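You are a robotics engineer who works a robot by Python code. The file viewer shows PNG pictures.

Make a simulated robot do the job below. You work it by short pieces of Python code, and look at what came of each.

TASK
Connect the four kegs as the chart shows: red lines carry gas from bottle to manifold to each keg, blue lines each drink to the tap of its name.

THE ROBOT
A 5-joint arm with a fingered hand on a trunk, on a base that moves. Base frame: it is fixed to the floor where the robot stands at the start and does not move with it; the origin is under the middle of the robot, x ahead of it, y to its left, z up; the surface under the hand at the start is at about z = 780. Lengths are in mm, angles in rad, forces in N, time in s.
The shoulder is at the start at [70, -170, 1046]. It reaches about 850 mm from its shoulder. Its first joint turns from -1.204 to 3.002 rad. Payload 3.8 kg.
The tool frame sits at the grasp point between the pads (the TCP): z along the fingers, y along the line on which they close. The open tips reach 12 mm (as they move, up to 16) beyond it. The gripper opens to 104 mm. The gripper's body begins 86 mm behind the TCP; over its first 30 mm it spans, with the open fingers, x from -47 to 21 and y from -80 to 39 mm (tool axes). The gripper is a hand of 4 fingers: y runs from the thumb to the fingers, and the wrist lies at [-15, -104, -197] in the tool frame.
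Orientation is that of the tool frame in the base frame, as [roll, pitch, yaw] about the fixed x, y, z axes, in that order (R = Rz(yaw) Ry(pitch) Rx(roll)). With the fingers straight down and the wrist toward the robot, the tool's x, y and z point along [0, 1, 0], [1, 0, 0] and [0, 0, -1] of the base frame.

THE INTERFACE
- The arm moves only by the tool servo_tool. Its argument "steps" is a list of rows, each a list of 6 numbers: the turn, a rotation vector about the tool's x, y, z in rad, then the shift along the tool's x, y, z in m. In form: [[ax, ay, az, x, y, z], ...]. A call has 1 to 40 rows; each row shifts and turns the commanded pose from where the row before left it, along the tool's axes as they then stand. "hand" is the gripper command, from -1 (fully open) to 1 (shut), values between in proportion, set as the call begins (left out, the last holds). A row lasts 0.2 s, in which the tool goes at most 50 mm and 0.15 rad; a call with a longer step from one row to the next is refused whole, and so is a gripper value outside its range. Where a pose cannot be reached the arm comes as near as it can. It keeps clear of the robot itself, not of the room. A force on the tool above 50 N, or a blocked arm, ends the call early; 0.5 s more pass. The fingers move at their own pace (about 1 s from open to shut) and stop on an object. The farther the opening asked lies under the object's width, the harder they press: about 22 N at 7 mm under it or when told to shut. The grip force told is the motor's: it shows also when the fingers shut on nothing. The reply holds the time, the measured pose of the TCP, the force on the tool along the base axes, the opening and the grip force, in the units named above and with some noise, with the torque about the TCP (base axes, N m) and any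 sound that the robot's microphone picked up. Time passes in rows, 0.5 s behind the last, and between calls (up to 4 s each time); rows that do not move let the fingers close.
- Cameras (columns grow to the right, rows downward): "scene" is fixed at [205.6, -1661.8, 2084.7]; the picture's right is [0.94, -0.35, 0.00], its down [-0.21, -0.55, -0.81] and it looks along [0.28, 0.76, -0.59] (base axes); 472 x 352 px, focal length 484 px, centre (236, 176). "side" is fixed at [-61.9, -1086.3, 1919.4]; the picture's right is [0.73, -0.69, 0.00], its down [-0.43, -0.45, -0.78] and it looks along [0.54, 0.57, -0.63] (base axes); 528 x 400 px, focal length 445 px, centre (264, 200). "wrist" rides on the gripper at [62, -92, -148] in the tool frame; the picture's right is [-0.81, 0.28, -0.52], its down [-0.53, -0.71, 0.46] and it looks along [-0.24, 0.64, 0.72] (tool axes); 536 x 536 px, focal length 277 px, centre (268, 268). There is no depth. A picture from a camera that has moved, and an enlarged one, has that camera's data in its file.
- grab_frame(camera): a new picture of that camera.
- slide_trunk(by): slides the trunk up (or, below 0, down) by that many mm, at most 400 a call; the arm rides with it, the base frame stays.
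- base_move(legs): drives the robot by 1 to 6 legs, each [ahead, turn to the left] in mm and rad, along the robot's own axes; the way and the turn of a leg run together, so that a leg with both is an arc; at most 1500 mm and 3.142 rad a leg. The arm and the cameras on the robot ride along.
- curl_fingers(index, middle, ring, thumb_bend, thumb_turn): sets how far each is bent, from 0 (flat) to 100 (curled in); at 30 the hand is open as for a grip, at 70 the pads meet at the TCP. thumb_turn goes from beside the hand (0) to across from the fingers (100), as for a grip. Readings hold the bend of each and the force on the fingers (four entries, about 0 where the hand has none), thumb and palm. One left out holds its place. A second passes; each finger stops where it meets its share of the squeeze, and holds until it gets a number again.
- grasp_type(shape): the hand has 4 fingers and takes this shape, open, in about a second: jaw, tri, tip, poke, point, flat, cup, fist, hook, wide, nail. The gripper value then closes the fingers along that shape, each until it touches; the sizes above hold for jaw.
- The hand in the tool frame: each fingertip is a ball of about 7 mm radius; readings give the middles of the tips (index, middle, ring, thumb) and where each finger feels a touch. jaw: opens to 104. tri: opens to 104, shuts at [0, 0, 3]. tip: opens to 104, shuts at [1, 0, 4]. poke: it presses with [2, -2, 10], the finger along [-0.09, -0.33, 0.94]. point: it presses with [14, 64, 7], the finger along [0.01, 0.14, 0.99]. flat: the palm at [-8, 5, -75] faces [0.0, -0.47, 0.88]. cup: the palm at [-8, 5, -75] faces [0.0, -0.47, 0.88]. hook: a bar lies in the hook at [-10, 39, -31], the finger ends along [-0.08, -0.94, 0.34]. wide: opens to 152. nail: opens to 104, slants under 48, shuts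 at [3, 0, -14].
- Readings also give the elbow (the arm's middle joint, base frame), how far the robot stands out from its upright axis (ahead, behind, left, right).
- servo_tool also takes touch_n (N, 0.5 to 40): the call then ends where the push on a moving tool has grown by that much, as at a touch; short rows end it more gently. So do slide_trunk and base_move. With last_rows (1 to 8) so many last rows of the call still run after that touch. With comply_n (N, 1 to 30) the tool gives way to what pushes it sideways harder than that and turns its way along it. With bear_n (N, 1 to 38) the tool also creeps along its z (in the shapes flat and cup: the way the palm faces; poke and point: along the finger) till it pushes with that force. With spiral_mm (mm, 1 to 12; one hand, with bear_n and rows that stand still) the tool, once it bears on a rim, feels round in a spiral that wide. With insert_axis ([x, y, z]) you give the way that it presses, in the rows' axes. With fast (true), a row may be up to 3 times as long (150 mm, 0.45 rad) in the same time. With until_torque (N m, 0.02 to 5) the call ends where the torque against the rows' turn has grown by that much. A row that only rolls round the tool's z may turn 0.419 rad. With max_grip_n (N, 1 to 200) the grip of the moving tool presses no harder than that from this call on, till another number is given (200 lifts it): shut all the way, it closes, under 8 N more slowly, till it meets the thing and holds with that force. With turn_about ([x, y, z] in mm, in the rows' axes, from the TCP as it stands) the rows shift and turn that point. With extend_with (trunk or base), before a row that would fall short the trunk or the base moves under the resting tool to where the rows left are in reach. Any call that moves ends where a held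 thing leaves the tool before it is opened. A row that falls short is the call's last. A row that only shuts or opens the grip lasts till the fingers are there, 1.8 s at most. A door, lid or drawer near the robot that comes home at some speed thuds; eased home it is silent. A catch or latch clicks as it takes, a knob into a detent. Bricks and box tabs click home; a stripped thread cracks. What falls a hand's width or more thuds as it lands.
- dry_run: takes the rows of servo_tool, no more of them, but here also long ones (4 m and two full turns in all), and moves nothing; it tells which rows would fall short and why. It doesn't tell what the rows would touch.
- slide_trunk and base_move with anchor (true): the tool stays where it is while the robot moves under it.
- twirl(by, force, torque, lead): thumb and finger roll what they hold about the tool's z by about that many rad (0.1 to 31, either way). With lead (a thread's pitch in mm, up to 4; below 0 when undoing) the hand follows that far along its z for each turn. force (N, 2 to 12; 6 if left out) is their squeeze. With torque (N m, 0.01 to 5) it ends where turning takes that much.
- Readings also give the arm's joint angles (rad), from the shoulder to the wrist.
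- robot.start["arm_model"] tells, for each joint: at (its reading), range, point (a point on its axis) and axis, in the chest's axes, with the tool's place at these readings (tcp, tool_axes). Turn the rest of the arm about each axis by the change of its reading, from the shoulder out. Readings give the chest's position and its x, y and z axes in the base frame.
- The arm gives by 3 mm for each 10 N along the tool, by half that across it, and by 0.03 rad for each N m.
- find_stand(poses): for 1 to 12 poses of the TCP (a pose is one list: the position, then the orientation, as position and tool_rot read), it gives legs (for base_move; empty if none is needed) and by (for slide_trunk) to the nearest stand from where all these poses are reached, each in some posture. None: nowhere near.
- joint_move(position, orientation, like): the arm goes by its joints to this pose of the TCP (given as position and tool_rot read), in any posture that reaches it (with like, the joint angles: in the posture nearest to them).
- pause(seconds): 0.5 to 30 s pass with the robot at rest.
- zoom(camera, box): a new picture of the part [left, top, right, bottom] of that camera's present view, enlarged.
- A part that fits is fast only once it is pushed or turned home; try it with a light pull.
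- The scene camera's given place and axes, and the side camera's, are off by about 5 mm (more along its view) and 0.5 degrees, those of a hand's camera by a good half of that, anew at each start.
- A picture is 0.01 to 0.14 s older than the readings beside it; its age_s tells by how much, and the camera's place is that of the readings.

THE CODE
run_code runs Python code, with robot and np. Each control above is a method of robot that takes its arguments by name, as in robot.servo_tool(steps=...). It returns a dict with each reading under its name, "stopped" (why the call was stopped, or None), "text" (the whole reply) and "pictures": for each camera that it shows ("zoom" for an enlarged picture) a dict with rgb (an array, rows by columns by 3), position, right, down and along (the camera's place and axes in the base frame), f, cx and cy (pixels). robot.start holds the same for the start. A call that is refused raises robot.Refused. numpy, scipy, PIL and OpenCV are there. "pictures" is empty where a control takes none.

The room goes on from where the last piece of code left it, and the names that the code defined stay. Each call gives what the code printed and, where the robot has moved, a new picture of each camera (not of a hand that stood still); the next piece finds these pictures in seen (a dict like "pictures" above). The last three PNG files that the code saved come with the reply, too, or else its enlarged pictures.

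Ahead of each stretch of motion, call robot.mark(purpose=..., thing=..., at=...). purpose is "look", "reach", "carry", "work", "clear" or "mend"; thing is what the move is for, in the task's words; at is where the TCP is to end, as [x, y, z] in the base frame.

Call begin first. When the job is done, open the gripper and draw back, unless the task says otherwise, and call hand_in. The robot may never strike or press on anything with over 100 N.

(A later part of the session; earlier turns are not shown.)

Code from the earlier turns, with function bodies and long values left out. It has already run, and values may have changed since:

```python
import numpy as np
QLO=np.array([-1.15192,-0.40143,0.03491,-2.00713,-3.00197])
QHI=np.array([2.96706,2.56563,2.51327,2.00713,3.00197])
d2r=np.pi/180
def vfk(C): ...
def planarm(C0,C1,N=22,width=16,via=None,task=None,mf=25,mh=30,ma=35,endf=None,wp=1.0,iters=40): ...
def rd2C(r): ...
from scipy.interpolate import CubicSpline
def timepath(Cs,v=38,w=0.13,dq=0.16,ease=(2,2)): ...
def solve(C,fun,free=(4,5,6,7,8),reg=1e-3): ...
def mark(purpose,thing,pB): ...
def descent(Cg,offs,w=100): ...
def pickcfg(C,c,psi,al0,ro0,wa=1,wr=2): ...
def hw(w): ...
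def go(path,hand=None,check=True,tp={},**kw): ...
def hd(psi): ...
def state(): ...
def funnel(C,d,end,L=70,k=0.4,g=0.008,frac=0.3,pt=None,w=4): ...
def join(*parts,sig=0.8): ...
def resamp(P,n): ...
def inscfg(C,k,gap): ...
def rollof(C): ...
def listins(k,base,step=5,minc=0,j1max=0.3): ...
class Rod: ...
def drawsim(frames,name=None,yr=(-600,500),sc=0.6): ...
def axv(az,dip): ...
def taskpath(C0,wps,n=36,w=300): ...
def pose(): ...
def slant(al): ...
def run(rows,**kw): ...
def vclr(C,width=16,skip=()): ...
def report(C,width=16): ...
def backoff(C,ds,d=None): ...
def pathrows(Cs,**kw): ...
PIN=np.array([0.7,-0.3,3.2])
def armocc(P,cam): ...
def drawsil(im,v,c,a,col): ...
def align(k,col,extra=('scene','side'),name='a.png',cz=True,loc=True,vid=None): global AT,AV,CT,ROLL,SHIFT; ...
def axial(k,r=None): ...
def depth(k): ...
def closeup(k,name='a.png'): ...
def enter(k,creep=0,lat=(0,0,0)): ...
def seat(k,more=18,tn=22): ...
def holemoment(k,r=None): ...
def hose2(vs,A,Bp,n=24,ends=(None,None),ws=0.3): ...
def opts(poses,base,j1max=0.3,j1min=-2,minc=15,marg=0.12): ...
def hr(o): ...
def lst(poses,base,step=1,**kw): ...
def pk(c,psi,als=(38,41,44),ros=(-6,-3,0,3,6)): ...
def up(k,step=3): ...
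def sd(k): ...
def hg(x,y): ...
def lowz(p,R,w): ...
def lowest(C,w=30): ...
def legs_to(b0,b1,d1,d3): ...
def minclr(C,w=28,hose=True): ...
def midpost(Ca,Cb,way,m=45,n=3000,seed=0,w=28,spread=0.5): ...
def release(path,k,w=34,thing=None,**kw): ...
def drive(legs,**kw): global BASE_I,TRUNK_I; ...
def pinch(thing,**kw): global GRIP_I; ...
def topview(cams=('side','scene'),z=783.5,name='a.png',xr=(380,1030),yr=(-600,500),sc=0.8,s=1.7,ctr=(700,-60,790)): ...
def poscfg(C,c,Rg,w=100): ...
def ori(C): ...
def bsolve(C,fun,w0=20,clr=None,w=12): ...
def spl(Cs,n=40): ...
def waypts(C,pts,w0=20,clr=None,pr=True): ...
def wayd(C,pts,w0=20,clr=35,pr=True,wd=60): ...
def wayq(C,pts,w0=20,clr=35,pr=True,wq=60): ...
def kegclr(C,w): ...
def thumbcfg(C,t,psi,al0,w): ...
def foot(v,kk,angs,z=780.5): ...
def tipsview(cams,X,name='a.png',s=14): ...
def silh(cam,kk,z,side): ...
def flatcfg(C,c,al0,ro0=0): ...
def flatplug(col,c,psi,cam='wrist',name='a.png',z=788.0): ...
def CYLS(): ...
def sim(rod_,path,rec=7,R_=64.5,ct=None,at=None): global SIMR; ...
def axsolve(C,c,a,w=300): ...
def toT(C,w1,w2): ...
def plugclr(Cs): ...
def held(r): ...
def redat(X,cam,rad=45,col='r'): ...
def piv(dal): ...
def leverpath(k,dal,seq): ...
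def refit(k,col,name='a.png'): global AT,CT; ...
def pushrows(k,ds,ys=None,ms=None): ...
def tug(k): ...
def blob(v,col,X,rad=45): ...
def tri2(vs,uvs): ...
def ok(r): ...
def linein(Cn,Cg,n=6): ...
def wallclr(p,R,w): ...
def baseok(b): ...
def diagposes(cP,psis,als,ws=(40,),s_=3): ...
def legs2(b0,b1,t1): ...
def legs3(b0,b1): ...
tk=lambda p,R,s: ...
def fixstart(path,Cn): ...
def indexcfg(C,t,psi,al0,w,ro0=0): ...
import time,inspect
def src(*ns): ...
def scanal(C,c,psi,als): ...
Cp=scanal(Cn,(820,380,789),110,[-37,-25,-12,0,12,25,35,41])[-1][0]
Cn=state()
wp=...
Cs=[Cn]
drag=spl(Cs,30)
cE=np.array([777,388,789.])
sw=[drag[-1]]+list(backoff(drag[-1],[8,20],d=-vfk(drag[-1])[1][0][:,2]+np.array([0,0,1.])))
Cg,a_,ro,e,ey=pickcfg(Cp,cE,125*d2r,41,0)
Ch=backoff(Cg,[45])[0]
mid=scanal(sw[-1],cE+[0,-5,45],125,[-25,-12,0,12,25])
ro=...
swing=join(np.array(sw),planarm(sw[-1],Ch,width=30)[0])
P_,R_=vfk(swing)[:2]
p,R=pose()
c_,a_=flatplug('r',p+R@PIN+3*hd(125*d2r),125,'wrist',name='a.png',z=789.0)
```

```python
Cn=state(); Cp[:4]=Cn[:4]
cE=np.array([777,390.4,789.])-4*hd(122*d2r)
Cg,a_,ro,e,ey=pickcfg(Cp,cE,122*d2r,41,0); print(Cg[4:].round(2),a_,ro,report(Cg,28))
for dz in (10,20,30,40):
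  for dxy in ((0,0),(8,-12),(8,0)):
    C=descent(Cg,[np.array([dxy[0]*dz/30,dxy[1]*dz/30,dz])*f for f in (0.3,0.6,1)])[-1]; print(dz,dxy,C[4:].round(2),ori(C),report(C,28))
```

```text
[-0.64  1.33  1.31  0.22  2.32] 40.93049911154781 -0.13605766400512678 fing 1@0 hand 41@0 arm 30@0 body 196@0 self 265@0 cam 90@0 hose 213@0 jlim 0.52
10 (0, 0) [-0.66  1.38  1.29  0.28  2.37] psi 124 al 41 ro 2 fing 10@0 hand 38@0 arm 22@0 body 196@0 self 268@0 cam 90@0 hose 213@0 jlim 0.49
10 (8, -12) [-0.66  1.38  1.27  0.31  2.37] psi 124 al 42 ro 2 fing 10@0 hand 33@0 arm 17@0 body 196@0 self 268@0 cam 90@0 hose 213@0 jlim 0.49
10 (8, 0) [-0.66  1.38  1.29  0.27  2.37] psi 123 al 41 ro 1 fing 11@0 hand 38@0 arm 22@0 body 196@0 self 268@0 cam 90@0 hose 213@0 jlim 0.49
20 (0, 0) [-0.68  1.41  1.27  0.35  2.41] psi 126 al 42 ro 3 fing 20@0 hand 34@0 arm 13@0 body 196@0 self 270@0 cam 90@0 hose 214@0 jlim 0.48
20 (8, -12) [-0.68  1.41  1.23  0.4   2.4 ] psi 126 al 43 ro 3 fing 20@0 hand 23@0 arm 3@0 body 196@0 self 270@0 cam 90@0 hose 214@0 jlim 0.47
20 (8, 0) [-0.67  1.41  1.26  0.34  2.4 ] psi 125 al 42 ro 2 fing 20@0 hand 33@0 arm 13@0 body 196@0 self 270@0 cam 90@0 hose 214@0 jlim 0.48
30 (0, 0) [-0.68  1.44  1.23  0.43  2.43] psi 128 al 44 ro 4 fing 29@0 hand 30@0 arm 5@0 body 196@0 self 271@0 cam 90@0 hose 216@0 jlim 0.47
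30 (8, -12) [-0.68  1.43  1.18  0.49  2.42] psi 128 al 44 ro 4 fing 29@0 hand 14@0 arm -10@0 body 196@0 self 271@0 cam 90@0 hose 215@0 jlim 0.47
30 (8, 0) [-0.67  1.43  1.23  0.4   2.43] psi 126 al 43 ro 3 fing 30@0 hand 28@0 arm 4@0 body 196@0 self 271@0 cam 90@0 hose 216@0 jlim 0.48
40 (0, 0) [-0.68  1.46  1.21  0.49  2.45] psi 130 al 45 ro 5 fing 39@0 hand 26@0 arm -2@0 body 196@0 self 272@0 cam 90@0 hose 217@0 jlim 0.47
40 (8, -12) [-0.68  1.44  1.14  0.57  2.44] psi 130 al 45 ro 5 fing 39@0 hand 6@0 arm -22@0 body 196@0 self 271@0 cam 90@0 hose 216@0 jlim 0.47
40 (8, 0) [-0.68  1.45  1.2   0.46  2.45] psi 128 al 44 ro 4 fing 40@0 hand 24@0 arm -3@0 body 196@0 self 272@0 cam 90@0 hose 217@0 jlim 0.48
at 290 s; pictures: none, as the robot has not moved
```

```python
for al in (28,32,36):
  for d in ((0,0,20),(3,6,20)):
    C,a_,ro,e,ey=pickcfg(Cg,cE+d,121*d2r,al,0,wa=2,wr=1); print(al,d,C[4:].round(2),ori(C),round(e,1),report(C,28))
Ch=pickcfg(Cg,cE+[2,4,20],121*d2r,34,0,wa=2,wr=1)[0]
b0=descent(Cn,[np.array([0,0,z]) for z in (7,18)])
def stay(C,P,R):
    return 0
Cm=[]
for f in (0.25,0.5,0.75):
    Cq=b0[-1]*(1-f)+Ch*f
    Cm.append(bsolve(Cq,lambda p,R:2*(p+R@PIN-(cE+[10,12,32])),w0=60)); print(Cm[-1][4:].round(2),ori(Cm[-1]),report(Cm[-1],30))
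swing=join(Cn,b0,spl([b0[-1]]+Cm+[Ch],20)[1:],sig=0.5); print(report(swing,30)); P_,R_=vfk(swing)[:2]; print((P_+R_@PIN)[::4].round(), len(timepath(swing)))
```

```text
28 (0, 0, 20) [-0.94  1.72  1.28  0.32  2.77] psi 121 al 33 ro 16 0.2 fing 15@0 hand 60@0 arm 37@0 body 196@0 self 271@0 cam 90@0 hose 252@0 jlim 0.21
28 (3, 6, 20) [-0.91  1.7   1.32  0.24  2.71] psi 121 al 32 ro 12 0.1 fing 16@0 hand 65@0 arm 42@0 body 196@0 self 272@0 cam 90@0 hose 247@0 jlim 0.24
32 (0, 0, 20) [-0.88  1.65  1.3   0.29  2.71] psi 121 al 35 ro 13 0.1 fing 16@0 hand 54@0 arm 30@0 body 196@0 self 274@0 cam 90@0 hose 237@0 jlim 0.27
32 (3, 6, 20) [-0.85  1.63  1.33  0.22  2.65] psi 121 al 34 ro 10 0.1 fing 17@0 hand 60@0 arm 37@0 body 196@0 self 274@0 cam 90@0 hose 233@0 jlim 0.30
36 (0, 0, 20) [-0.82  1.58  1.31  0.28  2.65] psi 121 al 38 ro 11 0.1 fing 17@0 hand 48@0 arm 24@0 body 196@0 self 276@0 cam 90@0 hose 226@0 jlim 0.33
36 (3, 6, 20) [-0.79  1.55  1.34  0.22  2.58] psi 121 al 37 ro 7 0.1 fing 18@0 hand 54@0 arm 31@0 body 196@0 self 276@0 cam 90@0 hose 222@0 jlim 0.36
[-0.2   1.03  1.79 -1.2   1.02] psi 128 al -21 ro -18 fing 26@0 hand 54@0 arm 112@0 body 196@0 self 236@0 cam 90@0 hose 272@0 jlim 0.73
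[-0.52  1.32  1.78 -0.83  1.54] psi 132 al -9 ro -21 fing 23@0 hand 72@0 arm 133@0 body 196@0 self 264@0 cam 90@0 hose 219@0 jlim 0.64
[-0.71  1.53  1.35  0.18  2.13] psi 137 al 24 ro -7 fing 26@0 hand 58@0 arm 43@0 body 196@0 self 276@0 cam 90@0 hose 222@0 jlim 0.44
fing 2@0 hand 32@0 arm 31@64 body 196@0 self 211@0 cam 90@67 hose 217@32 jlim 0.32
[[777. 387. 791.]
 [783. 389. 809.]
 [788. 394. 814.]
 [791. 397. 818.]
 [792. 398. 821.]
 [792. 398. 823.]
 [792. 398. 822.]
 [792. 402. 819.]
 [791. 407. 813.]
 [791. 412. 809.]
 [791. 414. 808.]
 [792. 414. 808.]
 [792. 411. 811.]
 [791. 406. 815.]
 [789. 400. 816.]
 [786. 396. 815.]
 [783. 393. 812.]] 20
at 290 s; pictures: none, as the robot has not moved
```

```python
Ch=pickcfg(Cg,cE+[3,6,21],121*d2r,37,0,wa=2,wr=1)[0]
Cm=[]
for f,z in ((0.17,34),(0.34,40),(0.5,42),(0.67,40),(0.84,33)):
    Cq=b0[-1]*(1-f)+Ch*f
    Cm.append(bsolve(Cq,lambda p,R:2*(p+R@PIN-(cE+[12,14,z])),w0=150)); print(Cm[-1][4:].round(2),ori(Cm[-1]),report(Cm[-1],30))
swing=join(Cn,b0,spl([b0[-1]]+Cm+[Ch],20)[1:],sig=0.5); print(report(swing,30)); P_,R_=vfk(swing)[:2]; print((P_+R_@PIN)[::4].round(), len(timepath(swing)))
print([round(lowest(C,30)) for C in swing[::4]])
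```

```text
[-0.06  0.94  1.73 -1.31  0.85] psi 126 al -24 ro -14 fing 27@0 hand 42@0 arm 85@0 body 196@0 self 227@0 cam 90@0 hose 303@0 jlim 0.70
[-0.28  1.11  1.77 -1.05  1.19] psi 129 al -15 ro -21 fing 27@0 hand 57@0 arm 127@0 body 196@0 self 245@0 cam 90@0 hose 250@0 jlim 0.74
[-0.46  1.28  1.73 -0.78  1.52] psi 131 al -6 ro -22 fing 25@0 hand 67@0 arm 131@0 body 196@0 self 261@0 cam 90@0 hose 223@0 jlim 0.69
[-0.6   1.43  1.58 -0.38  1.89] psi 130 al 10 ro -17 fing 18@0 hand 74@0 arm 108@0 body 196@0 self 270@0 cam 90@0 hose 218@0 jlim 0.55
[-0.68  1.48  1.4   0.04  2.26] psi 126 al 29 ro -6 fing 23@0 hand 60@0 arm 54@0 body 196@0 self 273@0 cam 90@0 hose 218@0 jlim 0.48
fing 2@0 hand 32@1 arm 29@58 body 196@0 self 211@0 cam 90@58 hose 217@35 jlim 0.37
[[777. 387. 791.]
 [783. 391. 810.]
 [791. 398. 816.]
 [796. 403. 821.]
 [799. 405. 823.]
 [799. 407. 823.]
 [799. 409. 822.]
 [800. 412. 820.]
 [801. 415. 817.]
 [801. 417. 814.]
 [800. 417. 812.]
 [799. 416. 812.]
 [796. 411. 813.]
 [791. 404. 812.]
 [785. 397. 811.]] 18
Traceback (most recent call last):
  File "code219", line 7, in <module>
    print([round(lowest(C,30)) for C in swing[::4]])
           ~~~~~^^^^^^^^^^^^^^
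TypeError: type str doesn't define __round__ method
at 290 s; pictures: none, as the robot has not moved
```

```python
mark('reach','the Lager gas line\'s plug, for a grip from behind',vfk(swing[-1])[0][0])
rows,Ct=pathrows(swing,dq=0.14); rows=[[0.]*6]+rows
d=robot.dry_run(steps=rows); print(len(rows),d['text'][:200])
if 'every row is in reach' in d['text']:
    r=run(rows,hand=hw(30),max_grip_n=200); print((rd2C(r)-swing[-1])[3:].round(3))
    c_,a_=flatplug('r',np.array([777,390.4,788]),121,'wrist',name='a.png'); print(c_,np.degrees(np.arctan2(a_[1],a_[0])))
```

```text
19 every row is in reach
fingertips at the last pose, as now bent (base frame): [[868.0, 187.0, 808.0], [871.0, 141.0, 853.0], [875.0, 123.0, 849.0], [843.0, 178.0, 811.0]]
t 295.3 stop None | p [785.  390.6 811.8] F [0.7 1.  0.3] T [0.0, -0.01, -0.01] w 27.3 gf 0.0 | base [126.9 118.7] 75.74 h 1187.8 q [-0.778  1.541  1.326  0.234  2.583] | model err [ 0.3 -0.9  0.8] [ 0.001 -0.001 -0.001]
    {"joints allow a turn about the tool's z of": [0.0, 0.0]}
[-1.707 -0.     0.002 -0.002  0.004  0.001]
flat plug [776.1 390.4 788. ] heading 122.8 raw [776.  390.1 788.7] [-0.52  0.85 -0.07]
[776.11701471 390.38156003 788.        ] 122.80650502656447
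at 295 s; pictures: scene, wrist, side, a.png
```

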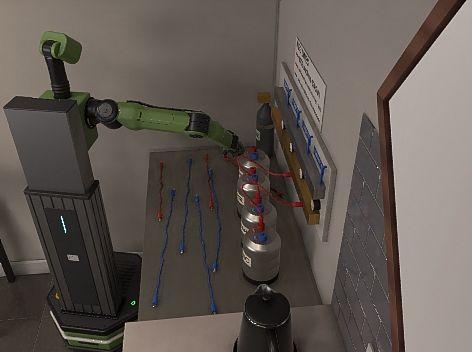

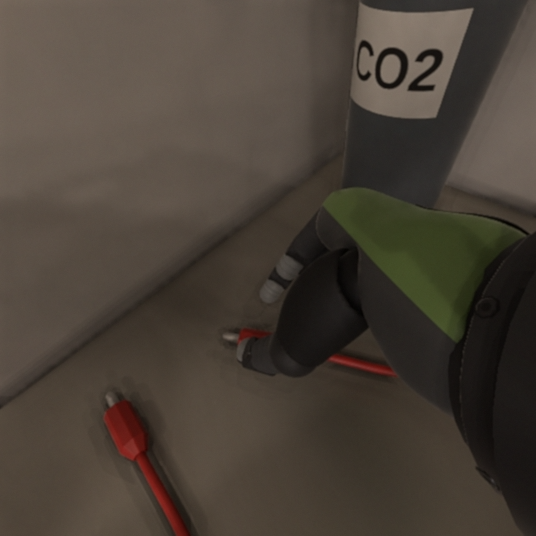

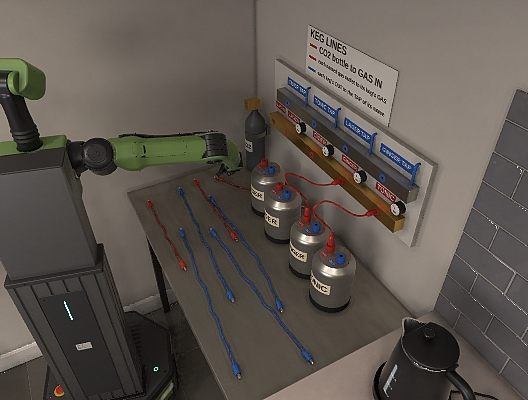

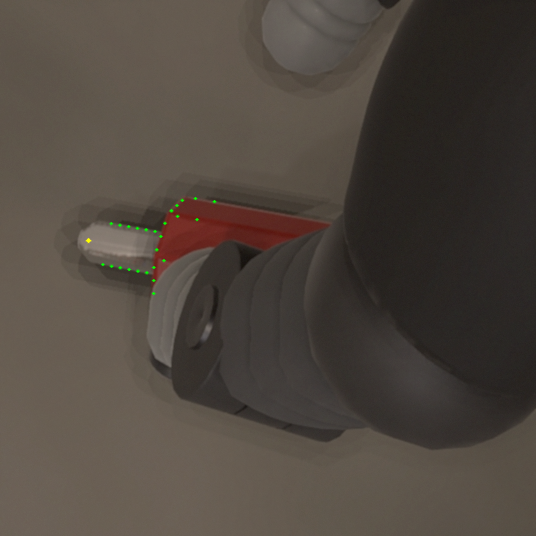

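```python
Cn=state(); b0=Cn[:3].copy()
CT,AT=PIN+4*slant(38),slant(38)
for th in (75.7,66,58):
    print('heading',th); bb=np.r_[b0[:2],th*d2r]
    listins('gL',bb,step=5,minc=10)
```

```text
heading 75.7
   -80 793 [-0.16  2.1   1.01 -1.73  1.46] turn 5.5 0.0 hand 34 arm 4
   -75 851 [-0.15  2.02  1.11 -1.85  1.55] turn 6.4 0.0 hand 31 arm 54
   -25 1339 [ 0.06  1.18  1.15 -1.9   2.43] turn -6.1 0.0 hand 56 arm 110
   -20 1396 [ 0.07  1.1   1.06 -1.79  2.52] turn -5.3 0.0 hand 56 arm 119
   -15 1446 [ 0.09  1.03  0.96 -1.66  2.59] turn -4.9 0.0 hand 56 arm 116
   105 1478 [-0.24  1.01  0.17  1.05 -1.84] turn 11.5 0.0 hand 53 arm 106
heading 66
   0 1444 [ 0.27  0.94  1.09 -1.63  2.56] turn -3.7 0.0 hand 54 arm 109
   65 1469 [-1.    1.58  1.16  0.1  -1.52] turn 4.6 23.0 hand 49 arm 111
   70 1464 [-0.83  1.43  1.1   0.2  -1.64] turn -3.4 26.2 hand 47 arm 108
   75 1462 [-0.74  1.36  1.05  0.28 -1.68] turn -7.9 29.1 hand 46 arm 105
   80 1461 [-0.73  1.36  1.04  0.29 -1.69] turn -8.3 30.3 hand 45 arm 105
   85 1461 [-0.73  1.36  1.04  0.29 -1.69] turn -8.3 30.4 hand 45 arm 105
   90 1461 [-0.38  1.1   0.72  0.69 -1.81] turn 27.7 0.0 hand 56 arm 106
   95 1460 [-0.37  1.1   0.71  0.7  -1.81] turn 27.1 0.0 hand 55 arm 106
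   100 1459 [-0.34  1.08  0.68  0.74 -1.81] turn 25.7 0.0 hand 53 arm 107
   105 1456 [-0.29  1.06  0.62  0.8  -1.81] turn 23.5 0.0 hand 49 arm 104
   110 1451 [-0.24  1.04  0.55  0.88 -1.81] turn 21.2 0.0 hand 45 arm 92
   115 1444 [-0.17  1.02  0.48  0.96 -1.8 ] turn 18.9 0.0 hand 41 arm 79
   120 1435 [-0.11  1.    0.39  1.05 -1.79] turn 16.9 0.0 hand 36 arm 65
   125 1424 [-0.04  0.98  0.31  1.14 -1.77] turn 15.1 0.0 hand 32 arm 51
   130 1411 [ 0.03  0.97  0.22  1.23 -1.75] turn 13.6 0.0 hand 29 arm 36
   135 1397 [ 0.11  0.97  0.14  1.31 -1.72] turn 12.3 0.0 hand 25 arm 21
heading 58
   70 1421 [-0.95  1.74  1.26  0.1  -1.46] turn 22.7 13.0 hand 47 arm 112
   75 1411 [-0.85  1.66  1.25  0.15 -1.51] turn 75.3 0.0 hand 47 arm 110
   80 1403 [-0.76  1.58  1.23  0.21 -1.56] turn 72.7 0.0 hand 47 arm 109
   85 1396 [-0.66  1.49  1.2   0.28 -1.6 ] turn 68.7 0.0 hand 47 arm 108
   90 1391 [-0.56  1.39  1.15  0.37 -1.64] turn 63.1 0.0 hand 49 arm 107
   95 1388 [-0.41  1.26  1.05  0.51 -1.69] turn 53.7 0.0 hand 53 arm 108
   100 1385 [-0.22  1.11  0.87  0.74 -1.72] turn 40.1 0.0 hand 38 arm 70
   105 1384 [-0.13  1.05  0.77  0.85 -1.72] turn 34.2 0.0 hand 32 arm 50
   110 1382 [-0.08  1.02  0.72  0.9  -1.72] turn 31.4 0.0 hand 30 arm 40
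   115 1381 [-0.05  1.    0.68  0.94 -1.71] turn 29.6 0.0 hand 28 arm 34
   120 1380 [-0.02  0.99  0.65  0.97 -1.71] turn 28.1 0.0 hand 27 arm 28
   125 1379 [ 0.01  0.97  0.62  1.01 -1.71] turn 26.5 0.0 hand 26 arm 22
   130 1377 [ 0.04  0.96  0.57  1.05 -1.7 ] turn 24.7 0.0 hand 24 arm 15
   135 1374 [ 0.09  0.94  0.52  1.1  -1.7 ] turn 22.5 0.0 hand 23 arm 6
at 295 s; pictures: none, as the robot has not moved
```

```python
cP=c_.copy(); aP=a_.copy(); psiP=np.arctan2(aP[1],aP[0])
Cg,al,ro,e,ey=pickcfg(Cn,np.r_[(cP-4*aP)[:2],788.8],psiP,41,0,wa=1,wr=3); print(Cg[4:].round(2),al,ro,e,report(Cg,28))
CT,AT=PIN+4*slant(al),slant(al)
H0=np.array([cP-22*aP,cP-60*aP,[860,262,783.5],[926,178,783.5],[955,130,783.5],[974,98,785]]); 
print(np.linalg.norm(np.diff(H0,axis=0),axis=1).sum())
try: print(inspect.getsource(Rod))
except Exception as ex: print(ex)
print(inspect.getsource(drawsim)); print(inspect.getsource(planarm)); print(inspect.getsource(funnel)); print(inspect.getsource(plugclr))
```

```text
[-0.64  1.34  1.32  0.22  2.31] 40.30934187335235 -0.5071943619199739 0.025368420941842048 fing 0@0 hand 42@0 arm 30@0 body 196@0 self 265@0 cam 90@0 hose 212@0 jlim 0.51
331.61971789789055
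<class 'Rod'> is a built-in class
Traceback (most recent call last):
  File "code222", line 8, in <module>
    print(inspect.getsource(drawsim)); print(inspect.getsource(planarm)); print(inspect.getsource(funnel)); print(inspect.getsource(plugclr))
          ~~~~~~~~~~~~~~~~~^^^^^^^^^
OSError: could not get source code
at 295 s; pictures: none, as the robot has not moved
```

```python
k='gL'; HH=1396
C1=Cg.copy(); C1[3]=HH
Ce=inscfg(np.r_[Cg[:3],HH,0.07,1.1,1.06,-1.79,2.52],k,27)[0]; print(Ce[4:].round(2),rollof(Ce),report(Ce,12))
def back(Ce,wps): return taskpath(Ce,[(np.array(c,float),a) for c,a in wps],n=20)[::-1]
for wps in ([((866,131,1108),axv(0,-3)),((815,126,1150),axv(0,-12))],):
    tail=back(Ce,wps); print(tail[0][4:].round(2),report(tail,12))
Ws=wayq(C1,[(np.array([745,335,1070.]),2.35),(np.array([725,245,1135.]),2.4),(np.array([745,160,1165.]),2.45)])
for C in Ws[1:]: print((vfk(C)[1][0]@AT).round(2))
print((vfk(tail[0])[1][0]@AT).round(2))
```

```text
[-0.09  1.11  1.28 -1.95  2.6 ] -25.528788843672604 fing 51@0 hand 99@0 arm 148@0 body 196@0 self 244@0 cam 90@0 hose 264@0 jlim 0.05
ik err 0.0 max joint step 0.03
[-0.44  1.22  1.72 -2.42  2.82] fing 51@19 hand 99@19 arm 148@19 body 196@0 self 244@19 cam 90@0 hose 246@7 jlim -0.42
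[ 745.  335. 1070.] [ 0.  0. -0.] [-0.74  1.5   1.02  1.03  2.35] psi 150 al 51 ro 7 [ 0.84 -0.51 -0.19] fing 101@0 hand 91@0 arm 77@0 body 196@0 self 274@0 cam 75@0 hose 267@0 jlim 0.41
[ 725.  245. 1135.] [ 0.  0. -0.] [-0.83  1.53  0.75  1.63  2.4 ] psi 166 al 64 ro 15 [ 0.86 -0.32 -0.39] fing 132@0 hand 62@0 arm 39@0 body 196@0 self 276@0 cam 53@0 hose 231@0 jlim 0.33
[ 745.  160. 1165.] [ 0.  1. -2.] [-0.96  1.52  0.47  1.89  2.47] psi 163 al 65 ro 25 [ 0.81 -0.44 -0.38] fing 110@0 hand 44@0 arm 32@0 body 196@0 self 275@0 cam 53@0 hose 189@0 jlim 0.12
[-0.84  0.51  0.19]
[-0.86  0.32  0.39]
[-0.81  0.44  0.38]
[ 0.98 -0.    0.21]
at 295 s; pictures: none, as the robot has not moved
```

```python
print(QLO,QHI, [ (n,globals()[n]) for n in ('HLO','HHI','HMIN','HMAX') if n in globals()])
HH=1465
C1=Cg.copy(); C1[3]=HH
Ce=inscfg(np.r_[Cg[:3],HH,0.07,1.0,1.0,-1.7,2.6],k,27)[0]; print(Ce[4:].round(2),rollof(Ce),report(Ce,12))
Ci=inscfg(Ce,k,-14)[0]; print(Ci[4:].round(2),rollof(Ci),report(Ci,12))
def show2(path,n=10):
    for C in path[np.linspace(0,len(path)-1,n).astype(int)]:
        p,R=[x[0] for x in vfk(C)[:2]]; print((p+R@CT).round(),(R@AT).round(2),C[4:].round(2),'y',R[:,1].round(2),'clr %.0f'%minclr(C,12)[0])
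show2(np.linspace(C1,Ce,10))
def softcfg(C,c,a,wa=150,w0=20):
    return bsolve(C,lambda p,R:np.r_[2*(p+R@CT-c),wa*(R@AT-a)],w0=w0)
t1=softcfg(Ce,np.array([866,133,1108.]),axv(0,-5)); t2=softcfg(t1,np.array([815,130,1145.]),axv(0,-20)); t3=softcfg(t2,np.array([765,165,1150.]),axv(30,-30),wa=60); 
show2(np.array([t1,t2,t3]),3)
```

```text
[-1.15192 -0.40143  0.03491 -2.00713 -3.00197] [2.96706 2.56563 2.51327 2.00713 3.00197] []
[-0.07  1.    1.16 -1.78  2.72] -17.555585618340512 fing 51@0 hand 99@0 arm 161@0 body 196@0 self 233@0 cam 90@0 hose 257@0 jlim 0.23
[ 0.06  1.01  0.95 -1.6   2.67] -12.725334856045453 fing 10@0 hand 59@0 arm 119@0 body 196@0 self 234@0 cam 90@0 hose 261@0 jlim 0.33
[ 776.  390. 1065.] [-0.54  0.84  0.  ] [-0.64  1.34  1.32  0.22  2.31] y [0.84 0.54 0.01] clr 86
[ 829.  386. 1064.] [-0.33  0.94 -0.03] [-0.58  1.3   1.3  -0.    2.36] y [0.94 0.33 0.07] clr 41
[ 877.  371. 1067.] [-0.09  0.99 -0.05] [-0.51  1.26  1.28 -0.22  2.4 ] y [0.99 0.09 0.12] clr 26
[ 916.  348. 1070.] [ 0.16  0.99 -0.04] [-0.45  1.23  1.26 -0.45  2.45] y [ 0.98 -0.15  0.16] clr 23
[ 945.  317. 1074.] [ 0.39  0.92 -0.03] [-0.38  1.19  1.24 -0.67  2.49] y [ 0.91 -0.38  0.2 ] clr -6
[ 963.  281. 1077.] [ 0.6   0.8  -0.02] [-0.32  1.15  1.23 -0.89  2.54] y [ 0.78 -0.58  0.22] clr -18
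[ 967.  245. 1079.] [ 0.77  0.64 -0.01] [-0.26  1.11  1.21 -1.11  2.58] y [ 0.62 -0.75  0.24] clr -16
[ 959.  209. 1080.] [0.9  0.44 0.  ] [-0.19  1.08  1.19 -1.33  2.63] y [ 0.42 -0.87  0.26] clr -5
[ 940.  178. 1081.] [0.98 0.22 0.  ] [-0.13  1.04  1.17 -1.55  2.67] y [ 0.21 -0.94  0.27] clr 18
[ 910.  154. 1084.] [ 1. -0. -0.] [-0.07  1.    1.16 -1.78  2.72] y [-0.   -0.95  0.3 ] clr 51
[ 873.  133. 1103.] [0.99 0.14 0.09] [-0.39  1.08  1.47 -1.89  2.88] y [ 0.09 -0.9   0.43] clr 87
[ 841.  136. 1121.] [ 0.89  0.45 -0.05] [-0.77  1.26  1.76 -1.89  2.88] y [ 0.38 -0.69  0.61] clr 105
[ 781.  178. 1120.] [ 0.69  0.68 -0.26] [-1.03  1.44  2.04 -1.89  2.88] y [ 0.65 -0.42  0.63] clr 105
at 295 s; pictures: none, as the robot has not moved
```

```python
def ptcfg(Cq,c,w0=40): return bsolve(Cq,lambda p,R:2*(p+R@CT-c),w0=w0)
def mkcarry(C1,Ce,pts):
    L=np.r_[0,np.cumsum(np.linalg.norm(np.diff(np.vstack([vfk(C1)[0][0]]+[p for p in pts]+[vfk(Ce)[0][0]]),axis=0),axis=1))]; L/=L[-1]
    return spl([C1]+[ptcfg(C1*(1-f)+Ce*f,np.array(c,float)) for f,c in zip(L[1:-1],pts)]+[Ce],50)
carry=mkcarry(C1,Ce,[(800,305,1085),(815,220,1105),(860,160,1100)])
show2(carry); print(report(carry,12),len(timepath(carry)))
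rd0=Rod(H0,337); rd0.rest(cP,aP)
full=np.vstack([np.linspace(Cg,C1,10),carry[1:],inscfg(Ce,k,5)[0],Ci])
rd1,fr=sim(rd0,full,rec=8); drawsim(fr,'sim.png')
```

```text
[ 776.  390. 1065.] [-0.54  0.84  0.  ] [-0.64  1.34  1.32  0.22  2.31] y [0.84 0.54 0.01] clr 86
[ 785.  388. 1051.] [-0.42  0.89 -0.19] [-0.7   1.39  1.47 -0.14  2.31] y [0.9  0.44 0.06] clr 85
[ 791.  374. 1048.] [-0.27  0.9  -0.35] [-0.75  1.43  1.62 -0.5   2.31] y [0.93 0.34 0.15] clr 87
[ 796.  347. 1059.] [-0.04  0.89 -0.46] [-0.78  1.45  1.77 -0.9   2.32] y [0.94 0.19 0.27] clr 97
[ 800.  318. 1076.] [ 0.17  0.86 -0.48] [-0.77  1.43  1.86 -1.21  2.35] y [0.93 0.02 0.38] clr 105
[ 805.  276. 1095.] [ 0.45  0.79 -0.41] [-0.71  1.34  1.91 -1.52  2.42] y [ 0.85 -0.25  0.47] clr 105
[ 812.  237. 1103.] [ 0.67  0.67 -0.31] [-0.63  1.24  1.89 -1.73  2.49] y [ 0.72 -0.49  0.5 ] clr 105
[ 833.  188. 1102.] [ 0.87  0.45 -0.19] [-0.51  1.14  1.74 -1.87  2.59] y [ 0.48 -0.71  0.52] clr 105
[ 866.  159. 1098.] [ 0.97  0.24 -0.08] [-0.36  1.08  1.51 -1.88  2.66] y [ 0.25 -0.84  0.48] clr 92
[ 910.  154. 1084.] [ 1. -0. -0.] [-0.07  1.    1.16 -1.78  2.72] y [-0.   -0.95  0.3 ] clr 51
fing 51@49 hand 86@0 arm 153@0 body 196@0 self 233@49 cam 90@49 hose 257@45 jlim 0.12 24
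end [array([825., 182., 802.]), array([ 0.5 ,  0.38, -0.78])] tq y [0.1  0.35 0.47 0.56 0.6  0.75 0.8  0.68 0.51 0.41]
at 295 s; pictures: sim.png
```

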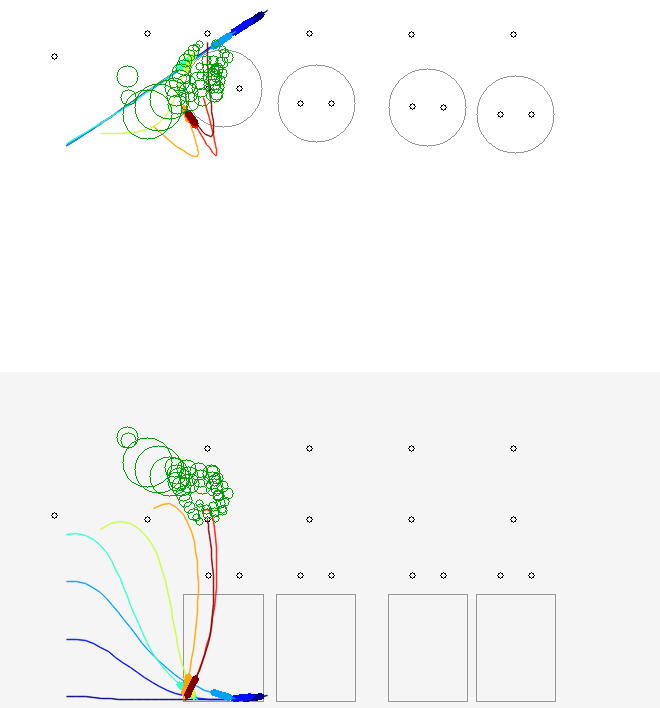

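```python
res=[]
for pts in ([(785,310,1120),(800,220,1160),(850,160,1140)],[(780,300,1125),(795,200,1165),(845,140,1145),(885,142,1103)],[(770,290,1120),(785,185,1150),(835,125,1135),(880,135,1100)]):
    carry=mkcarry(C1,Ce,pts); show2(carry,7); print(report(carry,12),len(timepath(carry)))
    full=np.vstack([np.linspace(Cg,C1,10),carry[1:],inscfg(Ce,k,5)[0],Ci])
    rd1,fr=sim(rd0,full,rec=8); res.append((carry,rd1,fr))
drawsim(res[1][2],'sim.png')
```

```text
[ 776.  390. 1065.] [-0.54  0.84  0.  ] [-0.64  1.34  1.32  0.22  2.31] y [0.84 0.54 0.01] clr 86
[ 788.  307. 1122.] [-0.71  0.69  0.14] [-0.78  1.48  0.91  0.97  2.48] y [ 0.66  0.72 -0.22] clr 70
[ 820.  341. 1078.] [-0.65  0.72 -0.23] [-0.85  1.57  1.14  0.42  2.34] y [ 0.75  0.66 -0.07] clr 56
[ 836.  337. 1068.] [-0.13  0.72 -0.68] [-0.87  1.59  1.66 -0.81  2.13] y [0.84 0.44 0.31] clr 66
[ 806.  239. 1148.] [ 0.51  0.58 -0.64] [-0.84  1.5   2.   -1.81  2.16] y [0.76 0.06 0.65] clr 105
[ 849.  164. 1138.] [ 0.85  0.48 -0.22] [-0.71  1.3   1.77 -1.89  2.6 ] y [ 0.49 -0.54  0.69] clr 105
[ 910.  154. 1084.] [ 1. -0. -0.] [-0.07  1.    1.16 -1.78  2.72] y [-0.   -0.95  0.3 ] clr 51
fing 48@19 hand 68@10 arm 75@9 body 196@0 self 233@49 cam 81@9 hose 243@45 jlim 0.06 37
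end [array([782., 128., 799.]), array([-0.37, -0.67, -0.64])] tq y [0.1  0.41 0.53 0.56 0.49 0.51 0.64 0.52 0.5  0.43]
[ 776.  390. 1065.] [-0.54  0.84  0.  ] [-0.64  1.34  1.32  0.22  2.31] y [0.84 0.54 0.01] clr 86
[ 784.  296. 1127.] [-0.73  0.67  0.15] [-0.79  1.48  0.88  1.04  2.47] y [ 0.63  0.74 -0.23] clr 67
[ 836.  334. 1065.] [-0.66  0.62 -0.42] [-0.84  1.55  1.17  0.29  2.09] y [0.67 0.74 0.04] clr 53
[ 847.  293. 1088.] [ 0.04  0.4  -0.92] [-0.85  1.56  1.75 -1.12  1.68] y [0.72 0.63 0.3 ] clr 84
[ 800.  190. 1159.] [ 0.54  0.29 -0.79] [-0.91  1.52  2.01 -1.95  1.89] y [0.75 0.26 0.61] clr 105
[ 854.  138. 1139.] [ 0.84  0.47 -0.27] [-0.83  1.35  1.75 -1.89  2.6 ] y [ 0.49 -0.44  0.75] clr 103
[ 910.  154. 1084.] [ 1. -0. -0.] [-0.07  1.    1.16 -1.78  2.72] y [-0.   -0.95  0.3 ] clr 51
fing 46@19 hand 66@10 arm 72@8 body 196@0 self 233@49 cam 78@9 hose 234@43 jlim 0.05 42
end [array([778., 108., 799.]), array([-0.31, -0.68, -0.66])] tq y [0.1  0.42 0.57 0.54 0.52 0.71 0.12 0.36 0.53 0.49]
[ 776.  390. 1065.] [-0.54  0.84  0.  ] [-0.64  1.34  1.32  0.22  2.31] y [0.84 0.54 0.01] clr 86
[ 772.  286. 1120.] [-0.73  0.66  0.17] [-0.82  1.47  0.89  1.07  2.48] y [ 0.61  0.75 -0.27] clr 72
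[ 814.  318. 1050.] [-0.7   0.61 -0.37] [-0.88  1.54  1.18  0.35  2.12] y [ 0.67  0.74 -0.03] clr 75
[ 829.  282. 1064.] [-0.03  0.41 -0.91] [-0.9   1.55  1.76 -1.07  1.73] y [0.73 0.63 0.26] clr 101
[ 791.  177. 1144.] [ 0.52  0.3  -0.8 ] [-0.96  1.5   2.02 -1.93  1.94] y [0.76 0.26 0.59] clr 105
[ 847.  120. 1129.] [ 0.84  0.45 -0.29] [-0.86  1.32  1.75 -1.89  2.61] y [ 0.49 -0.43  0.75] clr 105
[ 910.  154. 1084.] [ 1. -0. -0.] [-0.07  1.    1.16 -1.78  2.72] y [-0.   -0.95  0.3 ] clr 51
fing 51@49 hand 71@9 arm 73@9 body 196@0 self 233@49 cam 77@9 hose 221@43 jlim 0.06 42
end [array([765.,  88., 801.]), array([-0.28, -0.64, -0.72])] tq y [0.1  0.42 0.57 0.53 0.46 0.57 0.22 0.36 0.45 0.61]
at 295 s; pictures: sim.png
```

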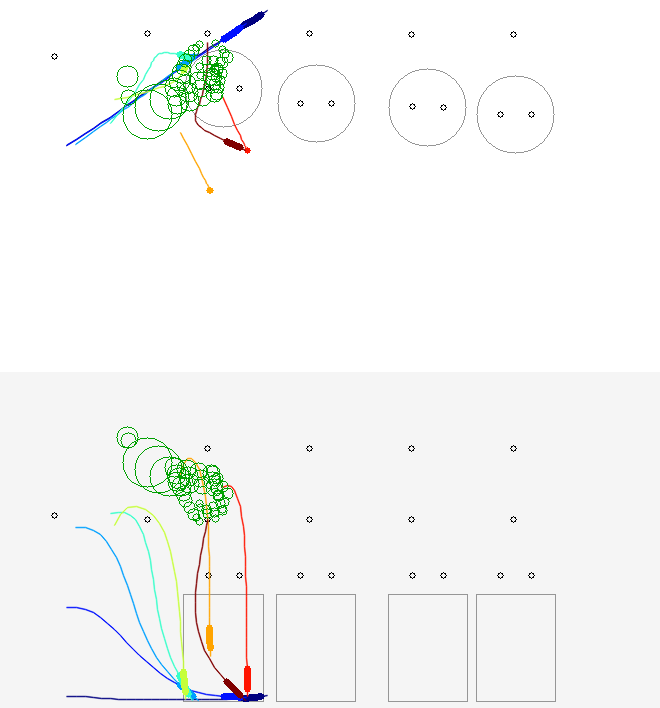

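```python
def qcfg(C,c,q4,q5,pt=None):
    C=C.copy(); C[7:9]=q4,q5; pt=CT if pt is None else pt
    C2,e=solve(C,lambda p,R:10*(p+R@pt-np.array(c,float)),free=(4,5,6))
    if e>1: print('qcfg err',c,e)
    return C2
def mk2(C1,Ce,pts):
    out=[C1]
    for c,q4,q5 in pts: out.append(qcfg(out[-1],c,q4,q5))
    return spl(out+[Ce],50)
res=[]
for pts in ([((790,360,1065),-0.7,2.35),((795,295,1110),-1.45,2.45),((815,225,1140),-1.82,2.58),((858,182,1122),-1.87,2.7),((888,162,1098),-1.85,2.74)],
            [((785,365,1060),-0.7,2.35),((780,300,1105),-1.45,2.42),((800,230,1135),-1.82,2.52),((850,190,1120),-1.87,2.66),((886,166,1098),-1.85,2.72)]):
    carry=mk2(C1,Ce,pts); show2(carry,9); print(report(carry,12),len(timepath(carry)))
    full=np.vstack([np.linspace(Cg,C1,10),carry[1:],inscfg(Ce,k,5)[0],Ci])
    rd1,fr=sim(rd0,full,rec=10); res.append((carry,rd1,fr)); print([f[0][-1].round() for f in fr])
drawsim(res[0][2],'sim.png')
```

```text
qcfg err (790, 360, 1065) 96.0427437290365
qcfg err (795, 295, 1110) 60.50155130657977
[ 776.  390. 1065.] [-0.54  0.84  0.  ] [-0.64  1.34  1.32  0.22  2.31] y [0.84 0.54 0.01] clr 86
[ 793.  372. 1052.] [-0.33  0.82 -0.46] [-0.86  1.58  1.63 -0.5   2.34] y [0.89 0.43 0.15] clr 87
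[ 793.  330. 1089.] [ 0.1   0.83 -0.54] [-0.89  1.59  1.9  -1.23  2.4 ] y [0.9  0.16 0.41] clr 105
[ 816.  222. 1141.] [ 0.52  0.64 -0.56] [-1.21  1.73  1.95 -1.83  2.59] y [0.65 0.12 0.75] clr 105
[ 869.  174. 1113.] [ 0.52  0.49 -0.69] [-1.85  2.02  1.58 -1.86  2.72] y [0.36 0.61 0.7 ] clr 88
[ 917.  167. 1113.] [ 0.54  0.48 -0.7 ] [-2.25  2.11  1.15 -1.84  2.76] y [0.04 0.81 0.59] clr 43
[ 992.  164. 1263.] [ 0.73  0.57 -0.37] [-1.98  1.93  0.98 -1.82  2.77] y [-0.09  0.62  0.78] clr 5
[1000.    5. 1348.] [0.94 0.33 0.1 ] [-1.24  1.56  1.   -1.8   2.75] y [-0.11  0.    0.99] clr 16
[ 910.  154. 1084.] [ 1. -0. -0.] [-0.07  1.    1.16 -1.78  2.72] y [-0.   -0.95  0.3 ] clr 51
fing -13@35 hand 44@42 arm 93@41 body 196@0 self 233@49 cam 90@35 hose 156@46 jlim -1.10 47
end [array([923., -98., 896.]), array([ 0.24, -0.49, -0.84])] tq y [ 0.1   0.5   0.62  0.61 -0.48 -0.51 -0.27  0.15  0.18  0.48]
[array([1002.,   54.,  790.]), array([976.,  94., 787.]), array([932., 169., 783.]), array([751., 165., 799.]), array([811.,  88., 788.]), array([858.,  50., 920.]), array([ 926.,   28., 1000.]), array([927., -42., 930.]), array([954., -74., 869.]), array([ 929., -111.,  875.])]
qcfg err (785, 365, 1060) 43.830261521118636
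qcfg err (780, 300, 1105) 44.4851958490373
[ 776.  390. 1065.] [-0.54  0.84  0.  ] [-0.64  1.34  1.32  0.22  2.31] y [0.84 0.54 0.01] clr 86
[ 789.  374. 1052.] [-0.34  0.83 -0.45] [-0.86  1.58  1.63 -0.49  2.34] y [0.89 0.44 0.14] clr 91
[ 780.  334. 1085.] [ 0.06  0.83 -0.56] [-0.89  1.59  1.93 -1.21  2.39] y [0.9  0.2  0.39] clr 105
[ 800.  229. 1135.] [ 0.47  0.63 -0.61] [-1.19  1.73  2.   -1.82  2.52] y [0.69 0.17 0.71] clr 105
[ 864.  180. 1110.] [ 0.52  0.48 -0.71] [-1.84  2.03  1.6  -1.86  2.69] y [0.37 0.62 0.69] clr 92
[ 920.  169. 1117.] [ 0.55  0.48 -0.69] [-2.24  2.11  1.14 -1.84  2.75] y [0.04 0.81 0.59] clr 41
[ 994.  162. 1270.] [ 0.74  0.58 -0.35] [-1.97  1.92  0.97 -1.82  2.77] y [-0.1   0.61  0.78] clr 5
[1000.    1. 1349.] [0.94 0.32 0.11] [-1.23  1.55  0.99 -1.8   2.76] y [-0.11 -0.    0.99] clr 16
[ 910.  154. 1084.] [ 1. -0. -0.] [-0.07  1.    1.16 -1.78  2.72] y [-0.   -0.95  0.3 ] clr 51
fing -12@34 hand 43@41 arm 92@41 body 196@0 self 233@49 cam 90@36 hose 154@46 jlim -1.09 47
end [array([ 912., -109.,  897.]), array([ 0.18, -0.53, -0.83])] tq y [ 0.1   0.5   0.64  0.6  -0.52 -0.52 -0.26  0.15  0.19  0.55]
[array([1002.,   54.,  790.]), array([976.,  95., 787.]), array([932., 169., 783.]), array([737., 160., 803.]), array([808.,  92., 791.]), array([849.,  52., 925.]), array([ 927.,   25., 1002.]), array([928., -51., 929.]), array([947., -88., 869.]), array([ 917., -123.,  876.])]
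at 295 s; pictures: sim.png
```

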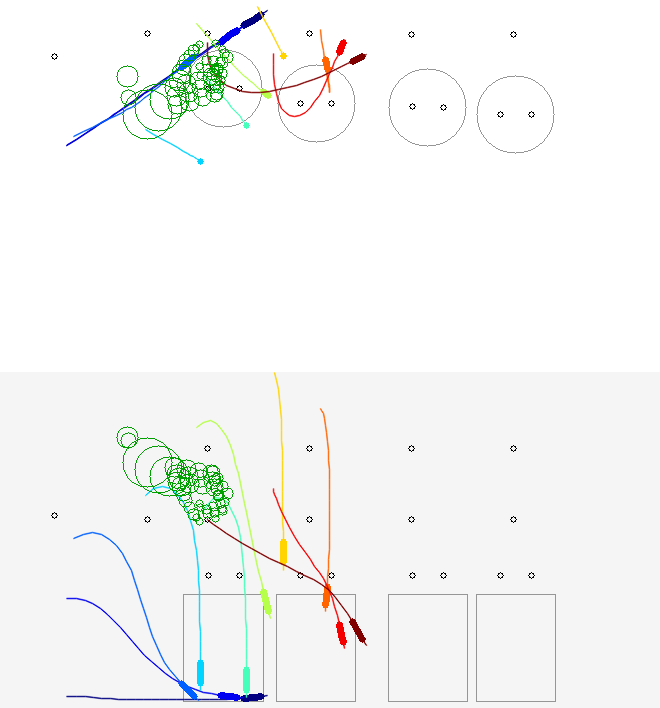

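```python
from scipy.spatial import cKDTree
def curvetask(pts,w=0.6,pt=None):
    Q=resamp(np.array(pts,float),200); tr=cKDTree(Q); T=np.gradient(Q,axis=0); T/=np.linalg.norm(T,axis=1)[:,None]
    def f(p,R,s):
        c=p+R@(CT if pt is None else pt); i=tr.query(c)[1]; d=c-Q[i]; d=d-(d*T[i]).sum(1)[:,None]*T[i]; return w*d
    return f
def smoothpts(pts):
    pts=np.array(pts,float); L=np.r_[0,np.cumsum(np.linalg.norm(np.diff(pts,axis=0),axis=1))]; return CubicSpline(L,pts,bc_type='natural')(np.linspace(0,L[-1],60))
res=[]
for pts in ([(776,390,1065),(790,340,1075),(805,280,1110),(825,220,1130),(862,180,1118),(890,161,1096),(910,154,1084)],
            [(776,390,1065),(775,335,1075),(780,270,1108),(810,215,1125),(855,182,1115),(888,163,1096),(910,154,1084)]):
    t0=time.time(); carry,cost=planarm(C1,Ce,width=12,task=curvetask(smoothpts(pts),0.7))[:2]; show2(carry,9); print(cost,report(carry,12),len(timepath(carry)),time.time()-t0)
    full=np.vstack([np.linspace(Cg,C1,10),carry[1:],inscfg(Ce,k,5)[0],Ci])
    rd1,fr=sim(rd0,full,rec=10); res.append((carry,rd1,fr)); print([f[0][-1].round() for f in fr])
drawsim(res[1][2],'sim.png')
```

```text
[ 776.  390. 1065.] [-0.54  0.84  0.  ] [-0.64  1.34  1.32  0.22  2.31] y [0.84 0.54 0.01] clr 86
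[ 778.  402. 1056.] [-0.39  0.92 -0.08] [-0.64  1.33  1.47 -0.12  2.35] y [0.92 0.39 0.04] clr 86
[ 782.  395. 1057.] [-0.1   0.98 -0.17] [-0.62  1.3   1.68 -0.64  2.39] y [0.99 0.12 0.12] clr 94
[ 787.  373. 1064.] [ 0.13  0.97 -0.21] [-0.59  1.26  1.79 -0.97  2.42] y [ 0.98 -0.09  0.18] clr 102
[ 799.  326. 1083.] [ 0.47  0.86 -0.22] [-0.52  1.19  1.87 -1.41  2.47] y [ 0.87 -0.4   0.28] clr 105
[ 819.  269. 1106.] [ 0.76  0.63 -0.17] [-0.42  1.13  1.83 -1.75  2.53] y [ 0.64 -0.67  0.37] clr 105
[ 838.  229. 1114.] [ 0.89  0.43 -0.12] [-0.35  1.1   1.72 -1.89  2.58] y [ 0.44 -0.8   0.41] clr 105
[ 873.  182. 1106.] [ 0.98  0.17 -0.05] [-0.22  1.05  1.45 -1.91  2.65] y [ 0.17 -0.9   0.4 ] clr 86
[ 910.  154. 1084.] [ 1. -0. -0.] [-0.07  1.    1.16 -1.78  2.72] y [-0.   -0.95  0.3 ] clr 51
19384.23214559225 fing 51@21 hand 86@0 arm 146@16 body 196@0 self 233@21 cam 90@21 hose 257@21 jlim 0.08 22 1.5648245811462402
end [array([837., 190., 801.]), array([ 0.58,  0.31, -0.75])] tq y [0.1  0.36 0.48 0.57 0.65 0.75 0.79 0.73 0.53 0.42]
[array([1002.,   54.,  790.]), array([995.,  66., 790.]), array([979.,  90., 788.]), array([955., 128., 784.]), array([928., 173., 783.]), array([922., 182., 783.]), array([885., 199., 783.]), array([853., 197., 783.]), array([852., 197., 783.]), array([852., 198., 782.])]
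[ 776.  390. 1065.] [-0.54  0.84  0.  ] [-0.64  1.34  1.32  0.22  2.31] y [0.84 0.54 0.01] clr 86
[ 779.  403. 1057.] [-0.39  0.92 -0.08] [-0.64  1.33  1.47 -0.13  2.35] y [0.92 0.39 0.04] clr 85
[ 779.  395. 1057.] [-0.09  0.98 -0.17] [-0.62  1.3   1.69 -0.66  2.39] y [0.99 0.11 0.12] clr 96
[ 779.  373. 1064.] [ 0.13  0.97 -0.22] [-0.59  1.25  1.81 -1.    2.41] y [ 0.98 -0.09  0.19] clr 105
[ 783.  323. 1081.] [ 0.45  0.86 -0.24] [-0.54  1.18  1.91 -1.44  2.45] y [ 0.88 -0.38  0.28] clr 105
[ 803.  262. 1101.] [ 0.75  0.63 -0.22] [-0.45  1.13  1.88 -1.79  2.51] y [ 0.66 -0.65  0.39] clr 105
[ 827.  223. 1109.] [ 0.89  0.43 -0.16] [-0.38  1.09  1.75 -1.91  2.56] y [ 0.46 -0.78  0.43] clr 105
[ 870.  180. 1103.] [ 0.98  0.18 -0.07] [-0.23  1.05  1.47 -1.91  2.64] y [ 0.19 -0.89  0.41] clr 89
[ 910.  154. 1084.] [ 1. -0. -0.] [-0.07  1.    1.16 -1.78  2.72] y [-0.   -0.95  0.3 ] clr 51
20817.689418985003 fing 51@21 hand 86@0 arm 150@16 body 196@0 self 233@21 cam 90@21 hose 257@21 jlim 0.08 23 1.5153849124908447
end [array([830., 186., 802.]), array([ 0.51,  0.4 , -0.76])] tq y [0.1  0.36 0.48 0.56 0.65 0.76 0.79 0.71 0.52 0.42]
[array([1002.,   54.,  790.]), array([995.,  66., 790.]), array([980.,  90., 788.]), array([955., 131., 784.]), array([928., 174., 783.]), array([915., 187., 783.]), array([869., 199., 783.]), array([844., 196., 783.]), array([843., 196., 783.]), array([843., 196., 782.])]
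at 295 s; pictures: sim.png
```

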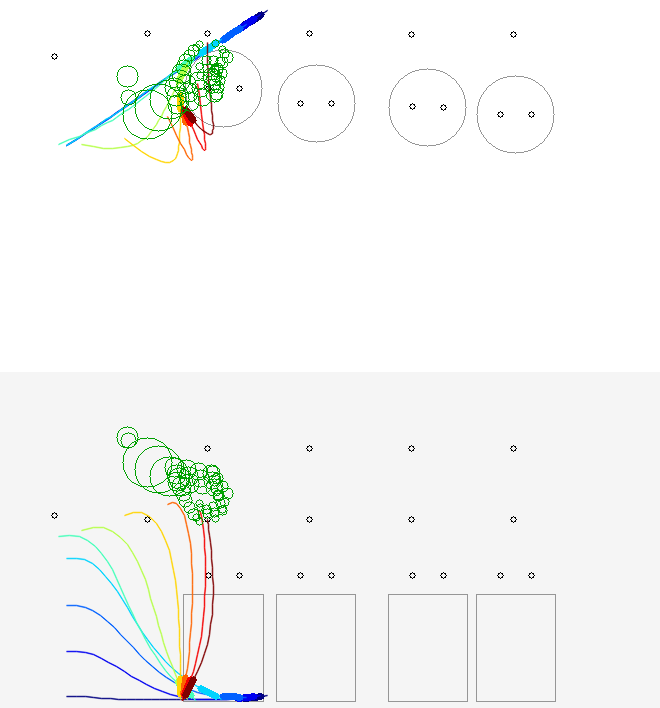

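```python
res=[]
for pts in ([(776,390,1065),(790,360,1090),(810,300,1135),(838,240,1155),(872,192,1135),(896,165,1104),(910,154,1084)],
            [(776,390,1065),(785,360,1090),(800,300,1140),(830,240,1170),(868,195,1150),(895,168,1112),(910,154,1084)]):
    t0=time.time(); carry,cost=planarm(C1,Ce,width=12,task=curvetask(smoothpts(pts),1.2))[:2]; show2(carry,9); print(cost,report(carry,12),len(timepath(carry)),time.time()-t0)
    full=np.vstack([np.linspace(Cg,C1,10),carry[1:],inscfg(Ce,k,5)[0],Ci])
    rd1,fr=sim(rd0,full,rec=12); res.append((carry,rd1,fr)); print([f[0][-1].round() for f in fr][4:])
drawsim(res[1][2],'sim.png')
```

```text
[ 776.  390. 1065.] [-0.54  0.84  0.  ] [-0.64  1.34  1.32  0.22  2.31] y [0.84 0.54 0.01] clr 86
[ 774.  402. 1055.] [-0.39  0.92 -0.09] [-0.65  1.34  1.49 -0.14  2.35] y [0.92 0.4  0.03] clr 86
[ 777.  395. 1060.] [-0.09  0.98 -0.19] [-0.63  1.32  1.72 -0.69  2.4 ] y [0.98 0.12 0.13] clr 97
[ 785.  375. 1077.] [ 0.14  0.97 -0.21] [-0.6   1.3   1.83 -1.03  2.44] y [ 0.97 -0.09  0.21] clr 105
[ 802.  331. 1113.] [ 0.49  0.85 -0.19] [-0.53  1.25  1.92 -1.49  2.51] y [ 0.85 -0.41  0.34] clr 103
[ 826.  273. 1142.] [ 0.77  0.62 -0.11] [-0.44  1.21  1.87 -1.81  2.58] y [ 0.6  -0.68  0.42] clr 105
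[ 849.  233. 1146.] [ 0.9   0.44 -0.05] [-0.37  1.17  1.75 -1.91  2.62] y [ 0.41 -0.8   0.45] clr 105
[ 882.  184. 1123.] [ 0.98  0.18 -0.01] [-0.23  1.08  1.47 -1.91  2.67] y [ 0.17 -0.9   0.4 ] clr 80
[ 910.  154. 1084.] [ 1. -0. -0.] [-0.07  1.    1.16 -1.78  2.72] y [-0.   -0.95  0.3 ] clr 51
21134.70076054263 fing 51@21 hand 86@0 arm 143@15 body 196@0 self 233@21 cam 90@21 hose 257@21 jlim 0.08 23 1.0692243576049805
end [array([775., 167., 803.]), array([-0.17,  0.58, -0.8 ])] tq y [0.1  0.36 0.49 0.58 0.66 0.76 0.78 0.75 0.45 0.41]
[array([944., 153., 783.]), array([925., 177., 783.]), array([893., 197., 783.]), array([822., 215., 784.]), array([752., 206., 792.]), array([771., 181., 784.]), array([771., 181., 782.]), array([771., 181., 782.])]
[ 776.  390. 1065.] [-0.54  0.84  0.  ] [-0.64  1.34  1.32  0.22  2.31] y [0.84 0.54 0.01] clr 86
[ 775.  401. 1055.] [-0.39  0.92 -0.1 ] [-0.65  1.35  1.49 -0.15  2.35] y [0.92 0.39 0.04] clr 87
[ 778.  392. 1063.] [-0.08  0.97 -0.21] [-0.65  1.34  1.73 -0.73  2.41] y [0.98 0.11 0.15] clr 100
[ 783.  370. 1082.] [ 0.15  0.96 -0.24] [-0.62  1.32  1.86 -1.09  2.45] y [ 0.97 -0.09  0.24] clr 105
[ 797.  323. 1121.] [ 0.5   0.84 -0.21] [-0.57  1.29  1.96 -1.55  2.51] y [ 0.84 -0.4   0.38] clr 105
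[ 824.  264. 1154.] [ 0.78  0.62 -0.12] [-0.49  1.25  1.9  -1.86  2.59] y [ 0.59 -0.65  0.48] clr 105
[ 852.  224. 1155.] [ 0.9   0.44 -0.05] [-0.42  1.2   1.76 -1.93  2.63] y [ 0.41 -0.77  0.5 ] clr 105
[ 886.  180. 1127.] [ 0.98  0.2  -0.  ] [-0.26  1.1   1.47 -1.89  2.67] y [ 0.18 -0.89  0.43] clr 77
[ 910.  154. 1084.] [ 1. -0. -0.] [-0.07  1.    1.16 -1.78  2.72] y [-0.   -0.95  0.3 ] clr 51
23469.110551717924 fing 51@21 hand 86@0 arm 147@14 body 196@0 self 233@21 cam 90@21 hose 257@21 jlim 0.08 23 1.605834722518921
end [array([784., 153., 803.]), array([-0.09,  0.59, -0.8 ])] tq y [0.1  0.37 0.49 0.58 0.68 0.78 0.78 0.73 0.45 0.41]
[array([941., 156., 783.]), array([923., 179., 783.]), array([883., 201., 783.]), array([754., 224., 784.]), array([750., 198., 803.]), array([777., 171., 790.]), array([782., 167., 782.]), array([782., 168., 782.])]
at 295 s; pictures: sim.png
```

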